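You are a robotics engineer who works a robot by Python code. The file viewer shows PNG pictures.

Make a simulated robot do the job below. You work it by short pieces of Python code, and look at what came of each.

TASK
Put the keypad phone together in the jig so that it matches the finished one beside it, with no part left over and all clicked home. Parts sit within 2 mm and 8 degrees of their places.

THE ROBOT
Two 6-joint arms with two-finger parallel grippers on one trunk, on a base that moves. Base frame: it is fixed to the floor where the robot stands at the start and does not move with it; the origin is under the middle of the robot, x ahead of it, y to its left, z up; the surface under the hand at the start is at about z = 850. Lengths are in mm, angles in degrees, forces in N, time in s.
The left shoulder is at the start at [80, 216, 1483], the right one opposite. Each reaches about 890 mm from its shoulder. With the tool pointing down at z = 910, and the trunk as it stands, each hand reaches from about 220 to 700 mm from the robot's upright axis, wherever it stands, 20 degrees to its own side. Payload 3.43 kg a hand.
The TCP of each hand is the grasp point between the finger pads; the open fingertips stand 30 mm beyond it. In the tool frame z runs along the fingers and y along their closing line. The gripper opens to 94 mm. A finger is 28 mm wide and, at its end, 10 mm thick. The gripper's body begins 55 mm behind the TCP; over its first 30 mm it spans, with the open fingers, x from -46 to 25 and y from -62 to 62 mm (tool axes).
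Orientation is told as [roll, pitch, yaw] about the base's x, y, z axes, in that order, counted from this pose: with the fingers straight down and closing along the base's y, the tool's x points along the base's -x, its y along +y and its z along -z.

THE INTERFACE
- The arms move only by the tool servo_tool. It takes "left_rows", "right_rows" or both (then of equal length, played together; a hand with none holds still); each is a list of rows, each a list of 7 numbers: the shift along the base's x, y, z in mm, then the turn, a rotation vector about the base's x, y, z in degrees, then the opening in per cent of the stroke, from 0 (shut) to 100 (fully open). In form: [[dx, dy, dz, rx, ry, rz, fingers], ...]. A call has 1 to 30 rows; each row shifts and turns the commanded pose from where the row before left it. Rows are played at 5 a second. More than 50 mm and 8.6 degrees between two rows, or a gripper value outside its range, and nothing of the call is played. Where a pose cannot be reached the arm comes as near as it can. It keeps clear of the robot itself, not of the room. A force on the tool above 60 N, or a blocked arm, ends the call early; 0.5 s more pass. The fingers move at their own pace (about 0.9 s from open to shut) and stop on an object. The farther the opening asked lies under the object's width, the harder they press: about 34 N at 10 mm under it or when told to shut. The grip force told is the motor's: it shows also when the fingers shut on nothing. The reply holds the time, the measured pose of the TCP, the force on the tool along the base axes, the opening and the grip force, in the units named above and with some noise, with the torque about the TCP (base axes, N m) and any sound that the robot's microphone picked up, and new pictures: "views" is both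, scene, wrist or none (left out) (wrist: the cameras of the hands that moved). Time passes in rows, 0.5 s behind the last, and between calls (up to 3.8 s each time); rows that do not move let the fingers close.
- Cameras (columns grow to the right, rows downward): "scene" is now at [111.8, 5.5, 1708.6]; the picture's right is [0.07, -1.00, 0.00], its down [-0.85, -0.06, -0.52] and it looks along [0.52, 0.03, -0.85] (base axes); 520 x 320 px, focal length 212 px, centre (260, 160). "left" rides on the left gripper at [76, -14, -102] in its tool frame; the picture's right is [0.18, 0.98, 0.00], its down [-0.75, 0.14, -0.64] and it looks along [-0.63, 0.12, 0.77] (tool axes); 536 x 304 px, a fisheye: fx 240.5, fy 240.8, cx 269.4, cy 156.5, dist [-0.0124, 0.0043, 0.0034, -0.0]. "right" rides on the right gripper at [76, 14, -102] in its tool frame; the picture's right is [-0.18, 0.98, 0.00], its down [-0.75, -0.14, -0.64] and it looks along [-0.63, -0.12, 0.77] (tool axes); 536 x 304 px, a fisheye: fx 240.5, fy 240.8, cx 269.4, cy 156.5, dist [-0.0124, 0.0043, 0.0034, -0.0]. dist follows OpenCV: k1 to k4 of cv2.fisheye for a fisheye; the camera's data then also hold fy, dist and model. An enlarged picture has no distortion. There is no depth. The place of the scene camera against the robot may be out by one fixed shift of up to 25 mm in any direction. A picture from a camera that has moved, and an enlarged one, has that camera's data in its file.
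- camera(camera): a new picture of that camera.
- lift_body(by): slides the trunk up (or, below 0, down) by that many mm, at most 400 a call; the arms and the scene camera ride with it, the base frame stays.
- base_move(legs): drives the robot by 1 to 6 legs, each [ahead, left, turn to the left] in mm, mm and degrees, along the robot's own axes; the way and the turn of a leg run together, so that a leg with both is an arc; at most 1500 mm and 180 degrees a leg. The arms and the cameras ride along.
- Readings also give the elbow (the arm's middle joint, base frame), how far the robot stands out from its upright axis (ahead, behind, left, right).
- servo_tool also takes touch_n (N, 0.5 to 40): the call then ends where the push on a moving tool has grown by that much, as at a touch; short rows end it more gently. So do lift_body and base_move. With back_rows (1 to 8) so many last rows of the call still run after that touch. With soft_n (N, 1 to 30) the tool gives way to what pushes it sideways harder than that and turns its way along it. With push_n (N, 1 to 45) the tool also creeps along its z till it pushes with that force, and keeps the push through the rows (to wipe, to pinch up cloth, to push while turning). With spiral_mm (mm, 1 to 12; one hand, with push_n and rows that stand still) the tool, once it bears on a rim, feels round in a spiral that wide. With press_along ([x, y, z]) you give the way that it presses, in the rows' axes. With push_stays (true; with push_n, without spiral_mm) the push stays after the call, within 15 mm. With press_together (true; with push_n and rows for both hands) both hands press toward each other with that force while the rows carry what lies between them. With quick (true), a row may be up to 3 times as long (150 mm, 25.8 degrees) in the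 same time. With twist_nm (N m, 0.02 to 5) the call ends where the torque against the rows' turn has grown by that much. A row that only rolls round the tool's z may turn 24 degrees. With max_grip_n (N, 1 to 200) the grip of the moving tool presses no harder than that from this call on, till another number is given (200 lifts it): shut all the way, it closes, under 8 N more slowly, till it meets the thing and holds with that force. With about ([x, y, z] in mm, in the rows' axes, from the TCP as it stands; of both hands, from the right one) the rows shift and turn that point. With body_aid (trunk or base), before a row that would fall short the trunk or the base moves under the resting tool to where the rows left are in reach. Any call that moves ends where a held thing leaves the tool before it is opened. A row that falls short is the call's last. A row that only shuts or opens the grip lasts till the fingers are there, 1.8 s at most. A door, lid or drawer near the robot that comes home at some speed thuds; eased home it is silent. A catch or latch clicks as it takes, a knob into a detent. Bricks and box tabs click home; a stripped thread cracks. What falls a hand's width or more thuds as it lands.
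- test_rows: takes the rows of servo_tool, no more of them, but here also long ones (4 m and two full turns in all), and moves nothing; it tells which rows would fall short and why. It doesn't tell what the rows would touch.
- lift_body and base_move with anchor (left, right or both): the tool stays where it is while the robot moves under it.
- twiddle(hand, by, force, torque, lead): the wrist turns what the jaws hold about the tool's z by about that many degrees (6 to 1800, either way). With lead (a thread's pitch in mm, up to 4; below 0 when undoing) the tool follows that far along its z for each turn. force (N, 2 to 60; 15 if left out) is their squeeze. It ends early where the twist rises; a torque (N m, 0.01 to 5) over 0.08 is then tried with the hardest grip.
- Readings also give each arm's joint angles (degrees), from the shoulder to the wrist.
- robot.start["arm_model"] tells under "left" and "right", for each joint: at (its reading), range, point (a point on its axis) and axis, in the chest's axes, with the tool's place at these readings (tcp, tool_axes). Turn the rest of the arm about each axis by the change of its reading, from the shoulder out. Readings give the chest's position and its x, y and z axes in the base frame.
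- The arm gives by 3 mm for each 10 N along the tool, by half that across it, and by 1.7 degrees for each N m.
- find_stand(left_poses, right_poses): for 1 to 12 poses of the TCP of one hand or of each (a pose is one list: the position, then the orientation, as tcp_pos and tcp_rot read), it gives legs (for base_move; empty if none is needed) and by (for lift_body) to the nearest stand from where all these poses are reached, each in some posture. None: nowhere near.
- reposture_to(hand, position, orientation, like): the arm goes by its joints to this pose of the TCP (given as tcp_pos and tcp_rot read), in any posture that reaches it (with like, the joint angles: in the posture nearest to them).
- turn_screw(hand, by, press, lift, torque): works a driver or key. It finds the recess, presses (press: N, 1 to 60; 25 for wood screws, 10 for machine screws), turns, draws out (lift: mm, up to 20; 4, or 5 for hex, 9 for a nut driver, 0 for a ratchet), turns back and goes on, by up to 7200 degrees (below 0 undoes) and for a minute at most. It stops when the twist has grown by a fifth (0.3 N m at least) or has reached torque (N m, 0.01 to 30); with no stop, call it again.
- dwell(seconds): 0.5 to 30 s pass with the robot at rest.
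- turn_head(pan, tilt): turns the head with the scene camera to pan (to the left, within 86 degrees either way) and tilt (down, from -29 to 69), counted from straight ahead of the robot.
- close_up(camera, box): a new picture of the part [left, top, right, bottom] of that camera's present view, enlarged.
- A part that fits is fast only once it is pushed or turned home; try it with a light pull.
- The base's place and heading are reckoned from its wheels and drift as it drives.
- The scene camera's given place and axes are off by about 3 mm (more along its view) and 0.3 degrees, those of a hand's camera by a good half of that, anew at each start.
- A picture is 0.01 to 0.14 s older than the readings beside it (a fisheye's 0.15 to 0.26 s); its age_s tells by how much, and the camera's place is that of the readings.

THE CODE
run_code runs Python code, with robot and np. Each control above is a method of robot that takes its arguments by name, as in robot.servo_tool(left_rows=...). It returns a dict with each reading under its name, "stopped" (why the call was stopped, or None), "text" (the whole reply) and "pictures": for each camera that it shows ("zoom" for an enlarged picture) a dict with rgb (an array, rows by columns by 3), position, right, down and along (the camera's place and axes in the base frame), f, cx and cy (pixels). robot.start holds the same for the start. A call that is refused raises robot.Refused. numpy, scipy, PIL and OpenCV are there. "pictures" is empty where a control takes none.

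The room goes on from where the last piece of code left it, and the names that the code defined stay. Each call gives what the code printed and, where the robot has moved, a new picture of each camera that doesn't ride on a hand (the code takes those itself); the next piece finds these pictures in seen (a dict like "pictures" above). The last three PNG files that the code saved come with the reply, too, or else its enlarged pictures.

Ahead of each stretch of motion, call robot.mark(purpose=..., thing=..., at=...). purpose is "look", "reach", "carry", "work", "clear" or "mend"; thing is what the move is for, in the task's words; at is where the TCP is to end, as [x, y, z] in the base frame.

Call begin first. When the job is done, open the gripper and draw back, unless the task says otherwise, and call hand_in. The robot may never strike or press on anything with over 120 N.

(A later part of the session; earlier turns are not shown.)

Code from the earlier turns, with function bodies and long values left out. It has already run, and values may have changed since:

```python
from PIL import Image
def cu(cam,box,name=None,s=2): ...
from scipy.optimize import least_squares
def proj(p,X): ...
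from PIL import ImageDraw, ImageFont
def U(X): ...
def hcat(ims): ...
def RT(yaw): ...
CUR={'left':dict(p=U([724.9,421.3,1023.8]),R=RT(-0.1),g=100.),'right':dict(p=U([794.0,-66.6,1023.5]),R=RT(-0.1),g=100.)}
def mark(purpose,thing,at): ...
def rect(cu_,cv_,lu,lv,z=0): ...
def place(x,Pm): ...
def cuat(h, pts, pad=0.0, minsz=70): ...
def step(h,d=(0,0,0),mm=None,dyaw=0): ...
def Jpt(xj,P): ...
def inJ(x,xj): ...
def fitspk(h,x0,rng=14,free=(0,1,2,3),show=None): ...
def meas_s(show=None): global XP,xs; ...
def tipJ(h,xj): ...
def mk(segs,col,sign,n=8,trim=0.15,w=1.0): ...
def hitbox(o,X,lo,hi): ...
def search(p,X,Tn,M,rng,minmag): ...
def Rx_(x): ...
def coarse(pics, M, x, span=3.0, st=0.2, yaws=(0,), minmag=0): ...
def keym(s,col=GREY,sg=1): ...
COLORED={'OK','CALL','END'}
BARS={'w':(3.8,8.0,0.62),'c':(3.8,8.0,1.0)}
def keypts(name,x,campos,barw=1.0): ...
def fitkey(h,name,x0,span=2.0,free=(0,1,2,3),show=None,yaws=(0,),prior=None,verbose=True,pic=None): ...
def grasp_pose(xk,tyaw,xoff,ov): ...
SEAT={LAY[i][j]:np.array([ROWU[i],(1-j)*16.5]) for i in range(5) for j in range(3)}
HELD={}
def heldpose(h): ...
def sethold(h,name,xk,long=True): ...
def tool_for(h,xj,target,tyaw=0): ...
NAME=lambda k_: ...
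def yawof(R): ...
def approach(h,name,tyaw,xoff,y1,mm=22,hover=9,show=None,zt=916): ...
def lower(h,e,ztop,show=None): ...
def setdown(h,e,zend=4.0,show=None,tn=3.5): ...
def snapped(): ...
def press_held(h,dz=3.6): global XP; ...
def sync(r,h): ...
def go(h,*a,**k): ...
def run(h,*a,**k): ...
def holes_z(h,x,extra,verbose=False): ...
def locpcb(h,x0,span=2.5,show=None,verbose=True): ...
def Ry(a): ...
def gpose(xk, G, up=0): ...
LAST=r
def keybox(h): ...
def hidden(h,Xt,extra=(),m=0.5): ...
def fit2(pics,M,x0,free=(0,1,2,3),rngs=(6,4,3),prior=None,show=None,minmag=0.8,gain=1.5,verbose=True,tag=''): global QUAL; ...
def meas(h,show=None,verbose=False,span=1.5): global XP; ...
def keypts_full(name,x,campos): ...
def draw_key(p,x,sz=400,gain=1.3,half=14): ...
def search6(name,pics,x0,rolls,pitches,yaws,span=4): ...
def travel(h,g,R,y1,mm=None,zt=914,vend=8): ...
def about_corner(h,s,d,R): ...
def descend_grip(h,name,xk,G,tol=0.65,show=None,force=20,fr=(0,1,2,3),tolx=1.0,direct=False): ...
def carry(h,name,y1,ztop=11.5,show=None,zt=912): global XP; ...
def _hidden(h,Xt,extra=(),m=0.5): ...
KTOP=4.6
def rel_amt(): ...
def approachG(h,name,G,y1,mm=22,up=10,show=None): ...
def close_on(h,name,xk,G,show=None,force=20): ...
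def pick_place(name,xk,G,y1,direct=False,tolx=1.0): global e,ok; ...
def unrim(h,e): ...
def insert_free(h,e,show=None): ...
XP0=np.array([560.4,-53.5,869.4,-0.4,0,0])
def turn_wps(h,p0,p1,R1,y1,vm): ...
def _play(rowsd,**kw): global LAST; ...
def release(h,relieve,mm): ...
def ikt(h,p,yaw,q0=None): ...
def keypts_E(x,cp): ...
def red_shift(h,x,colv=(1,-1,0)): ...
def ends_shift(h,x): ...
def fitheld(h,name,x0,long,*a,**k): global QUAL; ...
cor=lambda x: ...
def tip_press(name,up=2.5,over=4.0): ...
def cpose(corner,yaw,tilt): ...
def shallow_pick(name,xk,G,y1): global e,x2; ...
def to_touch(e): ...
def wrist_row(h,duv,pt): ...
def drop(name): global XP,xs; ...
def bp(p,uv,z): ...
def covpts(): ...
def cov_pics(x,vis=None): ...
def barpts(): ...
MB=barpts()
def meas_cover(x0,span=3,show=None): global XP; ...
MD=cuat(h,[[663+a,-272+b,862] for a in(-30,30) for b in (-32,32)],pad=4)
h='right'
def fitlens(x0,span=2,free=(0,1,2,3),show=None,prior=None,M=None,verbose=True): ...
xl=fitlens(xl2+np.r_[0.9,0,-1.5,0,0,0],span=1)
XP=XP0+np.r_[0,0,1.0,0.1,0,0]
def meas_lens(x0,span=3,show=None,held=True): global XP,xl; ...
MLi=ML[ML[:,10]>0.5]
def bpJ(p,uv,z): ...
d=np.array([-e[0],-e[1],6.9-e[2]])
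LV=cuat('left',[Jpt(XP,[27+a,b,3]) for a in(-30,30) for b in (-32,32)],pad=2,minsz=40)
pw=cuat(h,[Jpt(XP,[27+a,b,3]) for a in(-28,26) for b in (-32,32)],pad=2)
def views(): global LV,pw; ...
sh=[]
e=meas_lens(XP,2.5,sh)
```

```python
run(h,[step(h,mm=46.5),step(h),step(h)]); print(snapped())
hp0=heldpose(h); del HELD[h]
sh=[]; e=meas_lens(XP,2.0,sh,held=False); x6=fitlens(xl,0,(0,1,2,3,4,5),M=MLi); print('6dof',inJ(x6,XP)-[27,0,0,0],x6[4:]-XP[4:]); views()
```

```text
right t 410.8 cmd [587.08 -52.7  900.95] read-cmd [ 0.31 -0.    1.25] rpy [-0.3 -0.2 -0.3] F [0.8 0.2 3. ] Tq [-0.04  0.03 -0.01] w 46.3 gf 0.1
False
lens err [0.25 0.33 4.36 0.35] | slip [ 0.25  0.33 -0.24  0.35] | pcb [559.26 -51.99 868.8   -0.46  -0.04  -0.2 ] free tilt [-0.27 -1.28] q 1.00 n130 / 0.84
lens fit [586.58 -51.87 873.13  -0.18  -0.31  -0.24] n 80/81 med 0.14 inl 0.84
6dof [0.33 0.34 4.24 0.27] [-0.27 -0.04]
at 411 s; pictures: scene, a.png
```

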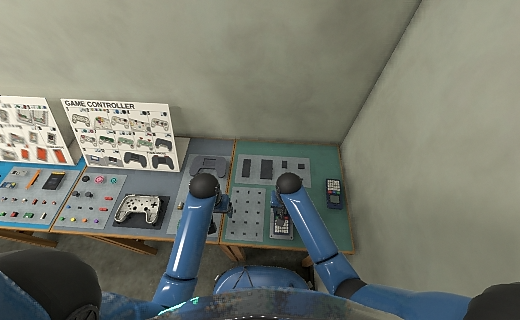

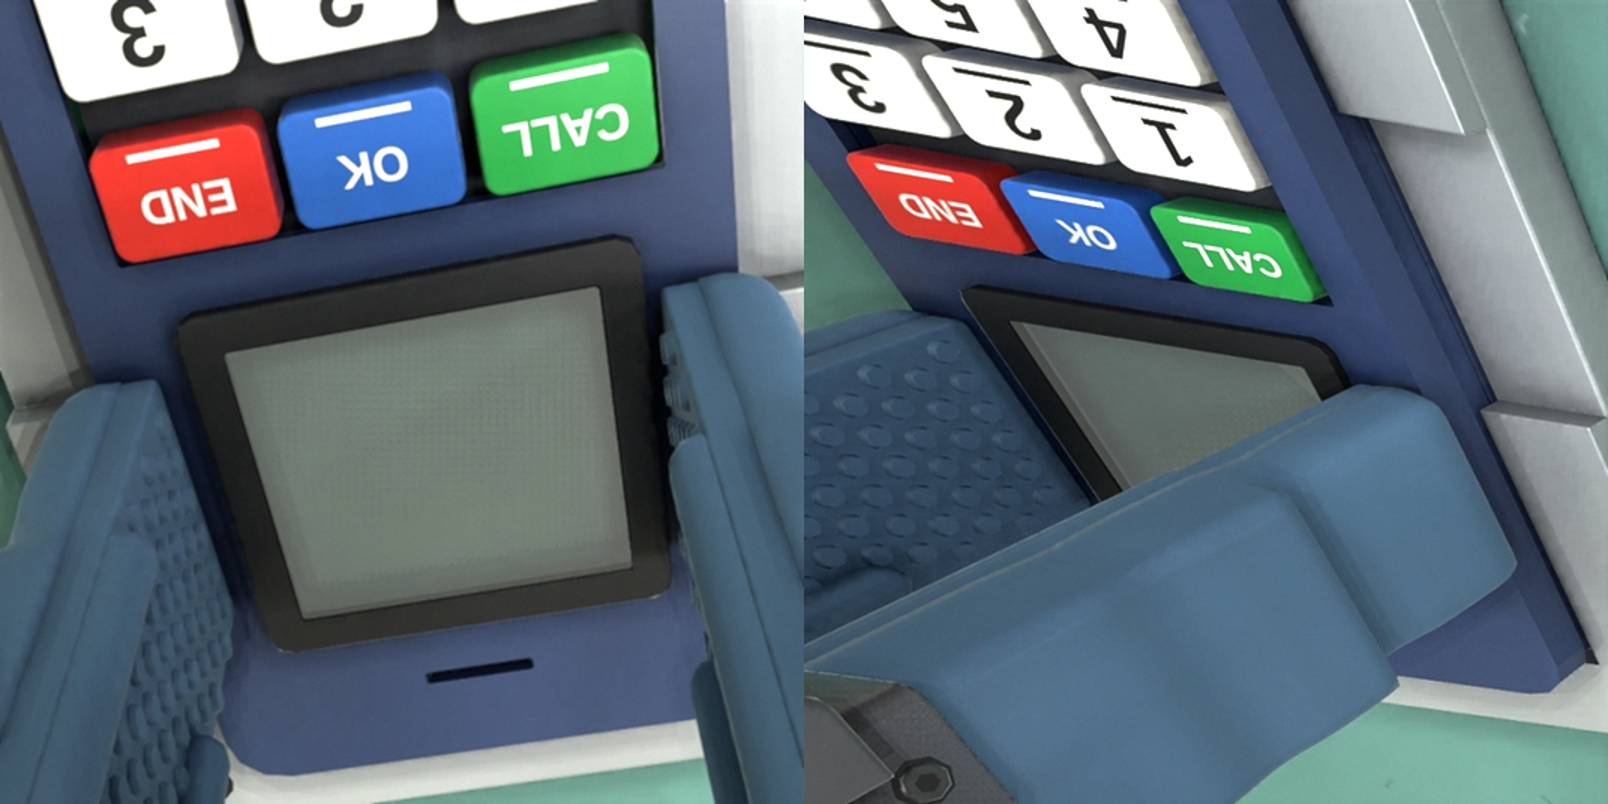

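```python
mark('work','window',CUR[h]['p']+[0,0,2])
run(h,[step(h,(0,0.3,3.0)),step(h,(0,0.3,2.2)),step(h,mm=21)])
run(h,[step(h,(0,0,-d_)) for d_ in (2.0,1.8,1.5,1.3,1.2)]+[step(h),step(h)])
ok=snapped(); print(ok,U(LAST['right_force']))
if not ok and U(LAST['right_force'])[2]<16:
    run(h,[step(h,(0,0,-1.3)),step(h,(0,0,-1.3)),step(h),step(h)]); ok=snapped(); print(ok,U(LAST['right_force']))
views()
```

```text
right t 413.0 cmd [587.08 -52.1  906.15] read-cmd [ 0.   -0.67  0.65] rpy [-0.4  0.1 -0.2] F [0.7 0.1 0.3] Tq [-0.01 -0.01  0.  ] w 22.2 gf 0.1
right t 414.5 cmd [587.08 -52.1  898.35] read-cmd [ 0.4  -2.33  4.55] rpy [-0.5 -0.1 -0.2] F [-0.1 -3.1 12.1] Tq [-0.16  0.12  0.01] w 22.6 gf 3.7
  >> None ['heard: snap']
True [-0.09 -3.11 12.1 ]
at 415 s; pictures: scene, a.png
```

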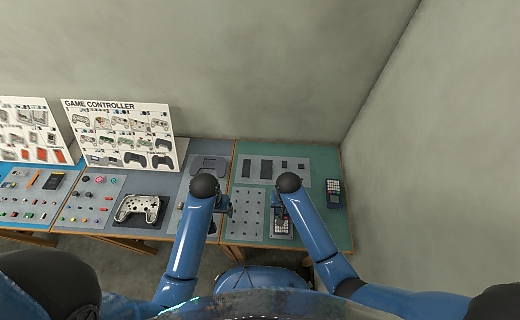

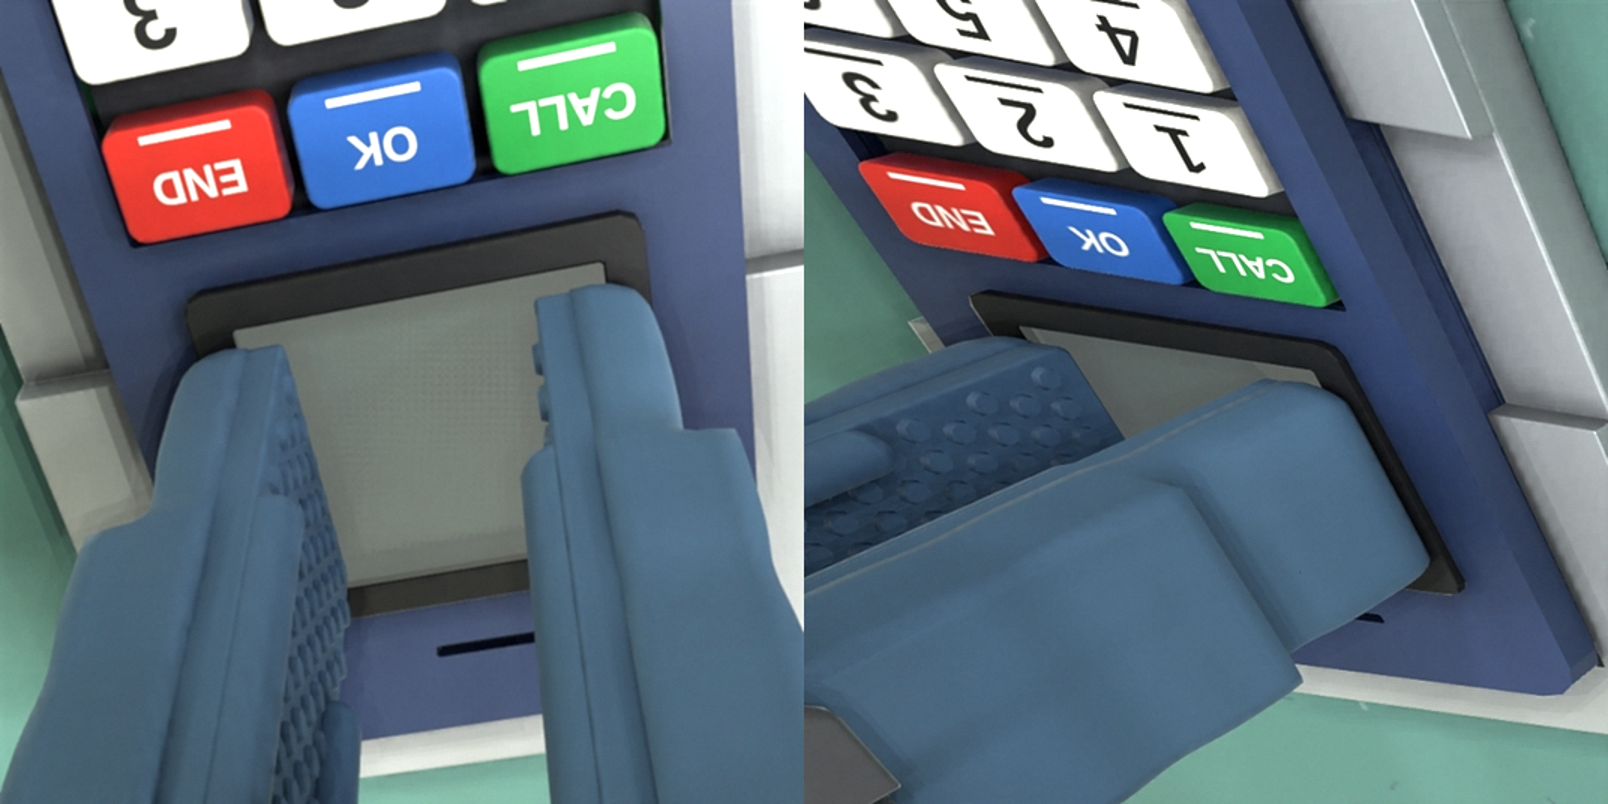

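```python
c=CUR[h]['p']; PR=np.array([570,-175,975.]); print(ikt(h,PR,RT(0)))
mark('clear','window',PR)
go(h,[(c+[0,0,9],None,None,5),(c+[0,-4,32],None,None,18),(PR,RT(0),70,34)],still=3)
F_L=cuat('left',[Jpt(XP0,[a,b,0]) for a in(-72,72) for b in (-38,38)],pad=2)
F_R=cuat('right',[Jpt(XP0,[a,b,0]) for a in(-72,72) for b in (-38,38)],pad=2)
F_M=cuat('right',[[690+a,-275+b,866] for a in(-72,72) for b in (-38,38)],pad=2)
hcat([Image.fromarray(np.clip(x_['rgb']*1.4,0,255).astype(np.uint8)) for x_ in (F_L,F_R,F_M)]).save('a.png')
F_S=cu('scene',[220,140,360,250],'b.png',3)
F_S2=cu('scene',[258,194,306,244],'c.png',2)
```

```text
(array([  -8.,   -8.,    0.,  119.,   -0., -111.,    8.]), 0.0)
right t 417.0 cmd [ 570. -175.  975.] read-cmd [ 1.18 -0.55 -0.4 ] rpy [ 0.3  0.3 -0.2] F [0.  0.4 0. ] Tq [ 0.    0.03 -0.02] w 69.7 gf 0.1
at 417 s; pictures: scene, a.png, b.png, c.png
```

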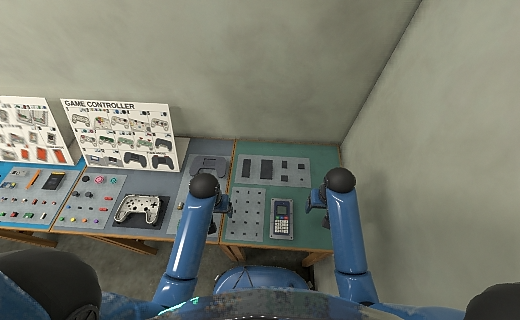

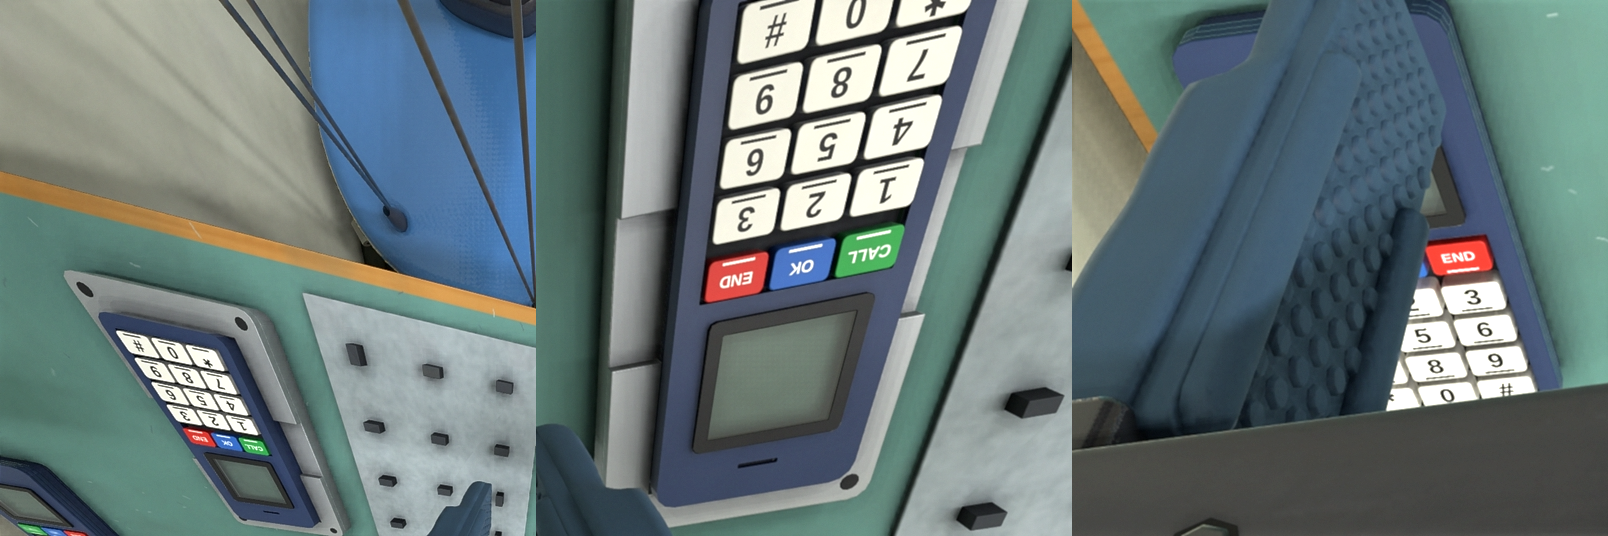

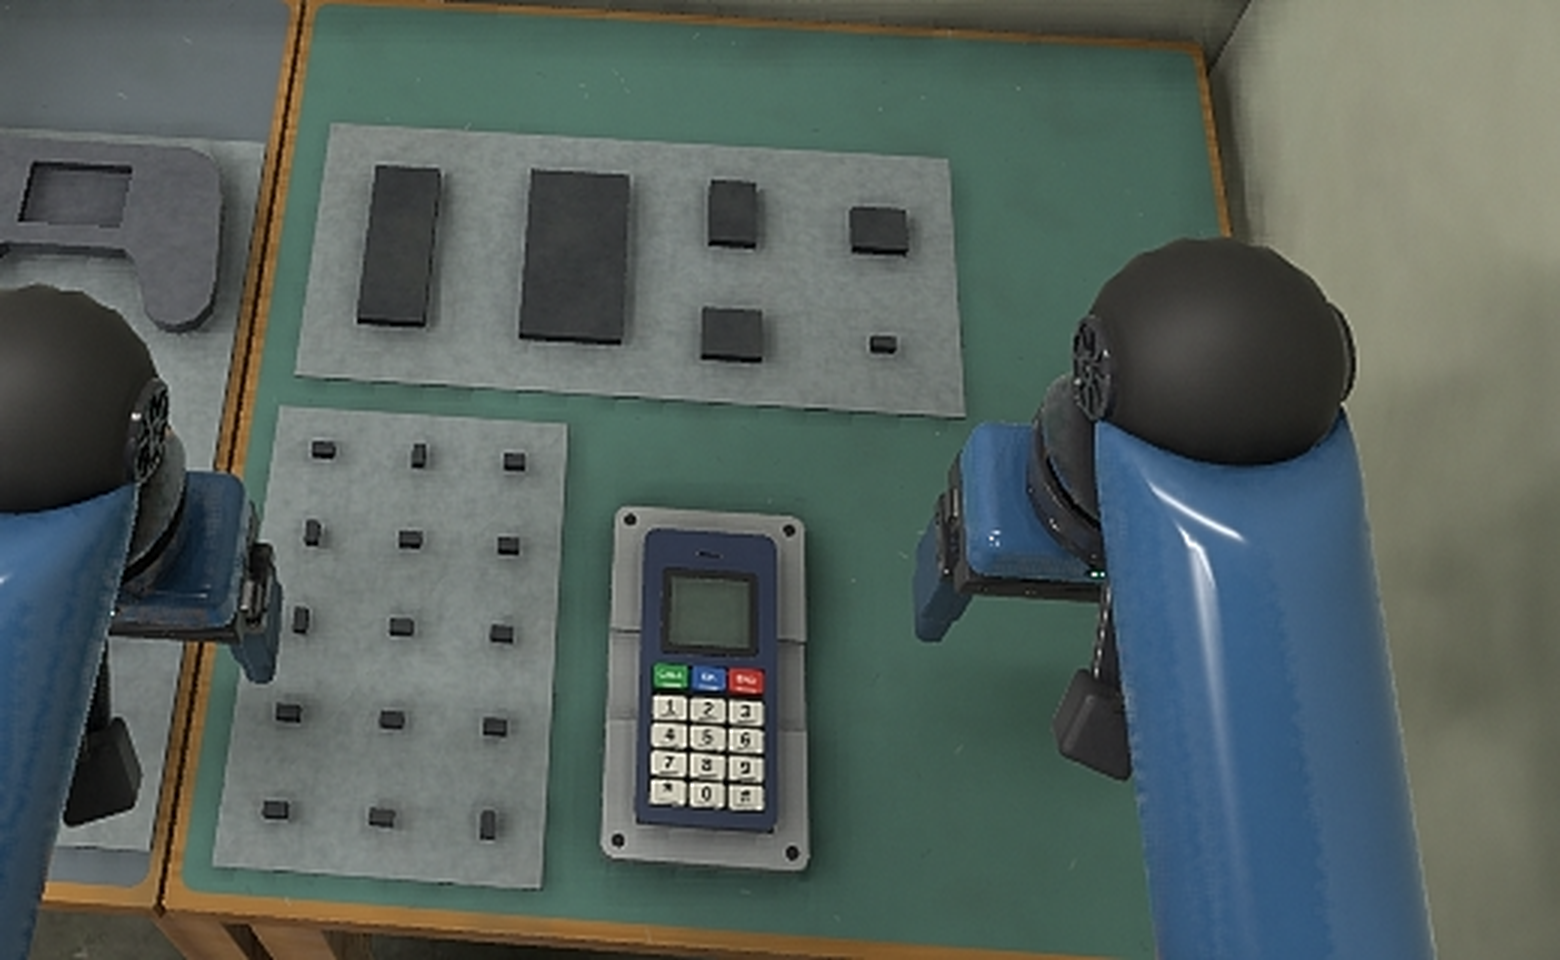

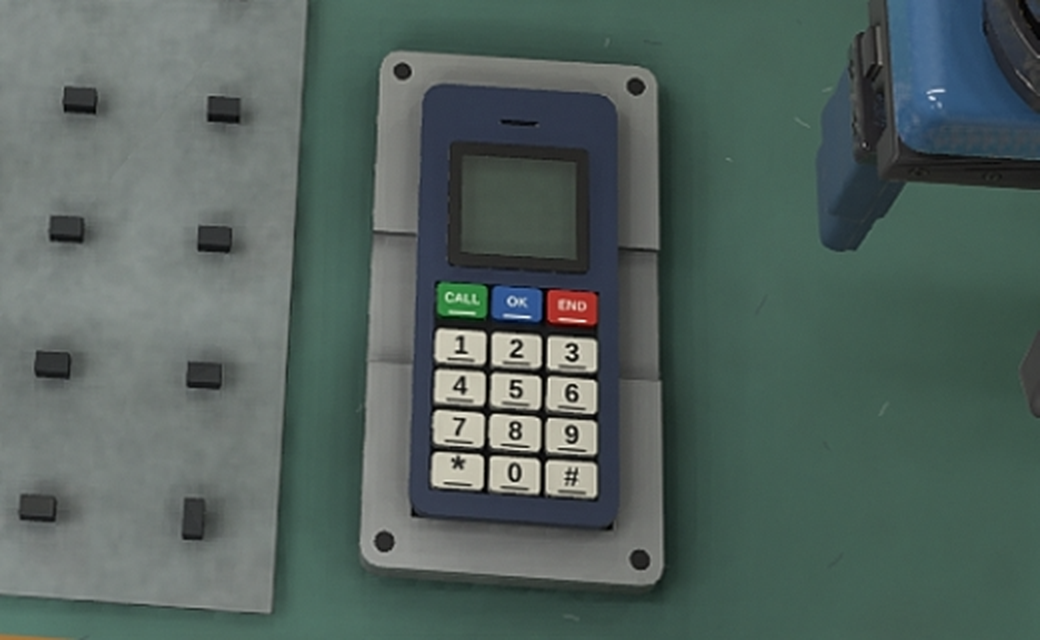

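```python
def levels(p,x0,tag):
    x=np.array(x0,float); q=proj(p,place(x,MB[:,:3])); H_,W_=p['rgb'].shape[:2]
    idx=np.where((q[:,0]>25)&(q[:,0]<W_-25)&(q[:,1]>25)&(q[:,1]<H_-25))[0]
    x=coarse([(p,idx)],MB,x,8,0.3,(-4,-2,0,2,4)); x=fit2([(p,idx)],MB,x,(0,1,3),(6,4),None,verbose=False)
    x=fit2([(p,idx)],MB,x,(0,1,2,3,4,5),(4,3,2.5),[(4,0,0.3),(5,0,0.3)],None,tag=tag)
    im=Image.fromarray(np.clip(p['rgb']*1.7,0,255).astype(np.uint8)).resize((804,804),Image.BICUBIC); d=ImageDraw.Draw(im)
    for segs,col in [(rect(0,0,132,61,2.8),(255,255,0)),(rect(27,0,39,43,4.2),(255,0,255)),(rect(-28,0,61.6,49.6,2.8),(0,255,255))]:
        for a,b in segs:
            for t in np.linspace(0.05,0.95,14):
                u_,v_=proj(p,place(x,a+(b-a)*t))*1.5; d.ellipse([u_-1.2,v_-1.2,u_+1.2,v_+1.2],fill=col)
    return im
F_L2=cuat('left',[Jpt(XP0,[a,b,3]) for a in(-45,66) for b in (-30,30)],pad=0)
i1=levels(F_L2,XP0,'mine')
kk=bp(MD,np.array([830,663])/2,868); k2=bp(MD,np.array([761,570])/2,868); yw=np.degrees(np.arctan2(*(k2-kk)[::-1])); print(kk,k2,yw)
x0=np.r_[kk+np.array([np.cos(np.radians(yw)),np.sin(np.radians(yw))])*32.5,863.4,yw,0,0]
i2=levels(MD,x0,'model')
hcat([i1,i2]).save('a.png')
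```

```text
mine fit [560.2  -54.13 871.5   -0.4   -0.09  -0.02] n 210/210 med 0.10 inl 1.00
[ 690.68 -256.72] [ 667.86 -255.06] 175.83539497540727
model fit [ 660.73 -253.4   863.29  176.66    0.1     0.01] n 126/205 med 0.43 inl 0.87
at 417 s; pictures: a.png
```

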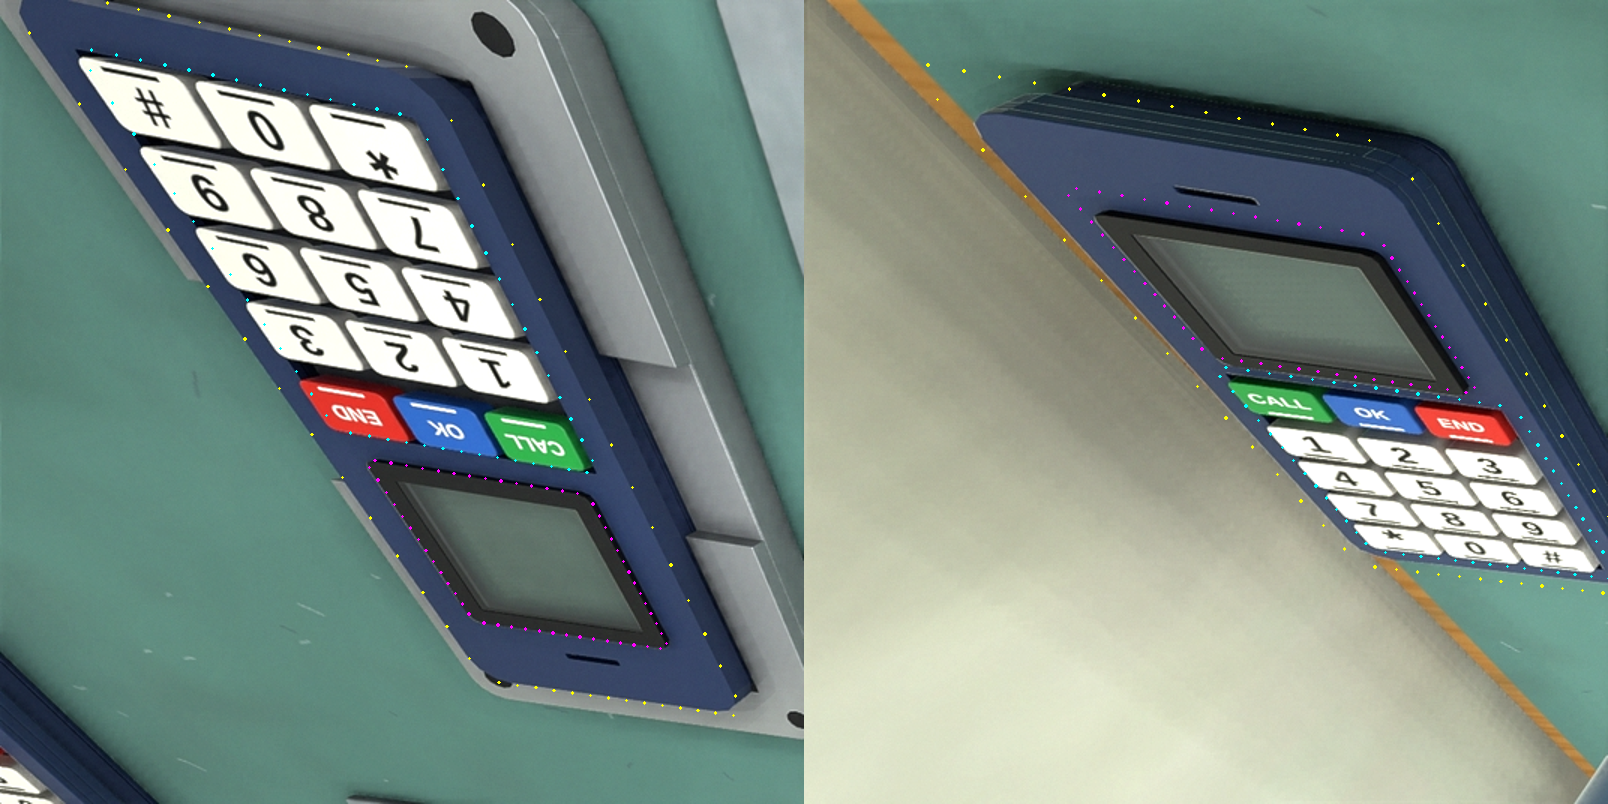

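```python
marks={'1':(686,606),'3':(918,638),'*':(790,728),'#':(1003,755),'CALL':(649,553),'END':(889,585)}
def f(y):
    x=np.r_[y,0,0]
    return np.concatenate([proj(MD,place(x,np.r_[SEAT[k][0]-BARS['c' if k in COLORED else 'w'][0],SEAT[k][1],KTOP]))-np.array(v)/2 for k,v in marks.items()])
s=least_squares(f,[680,-275,855,177.]); print(s.x,np.abs(s.fun).max())
x=np.r_[s.x,0,0]; idx=np.arange(len(MB))
x=fit2([(MD,idx)],MB,x,(0,1,2,3,4,5),(4,3,2.5),[(4,0,0.3),(5,0,0.3)],None,tag='model')
im=Image.fromarray(np.clip(MD['rgb']*1.7,0,255).astype(np.uint8)).resize((804,804),Image.BICUBIC); d=ImageDraw.Draw(im)
for segs,col in [(rect(0,0,132,61,2.8),(255,255,0)),(rect(27,0,39,43,4.2),(255,0,255)),(rect(-28,0,61.6,49.6,2.8),(0,255,255))]:
    for a,b in segs:
        for t in np.linspace(0.05,0.95,14):
            u_,v_=proj(MD,place(x,a+(b-a)*t))*1.5; d.ellipse([u_-1.2,v_-1.2,u_+1.2,v_+1.2],fill=col)
hcat([i1,im]).save('a.png')
```

```text
[ 677.11 -270.39  852.29  175.88] 2.078819511775805
model fit [ 676.53 -269.47  852.78  176.65    0.17    0.01] n 136/210 med 0.27 inl 0.99
at 417 s; pictures: a.png
```

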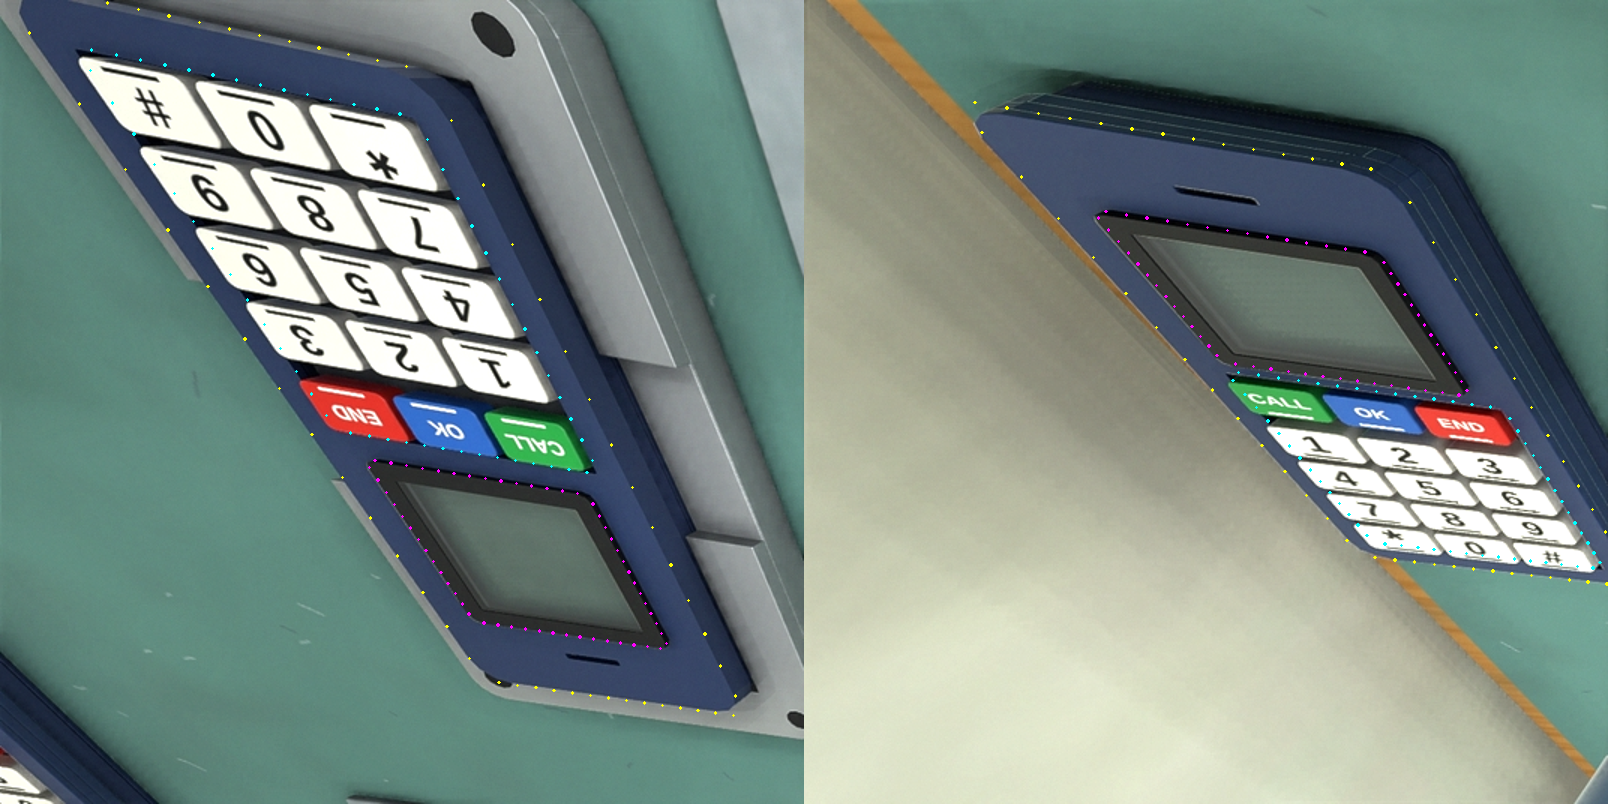

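Request:
hand_in()

```text
Handed in.
```

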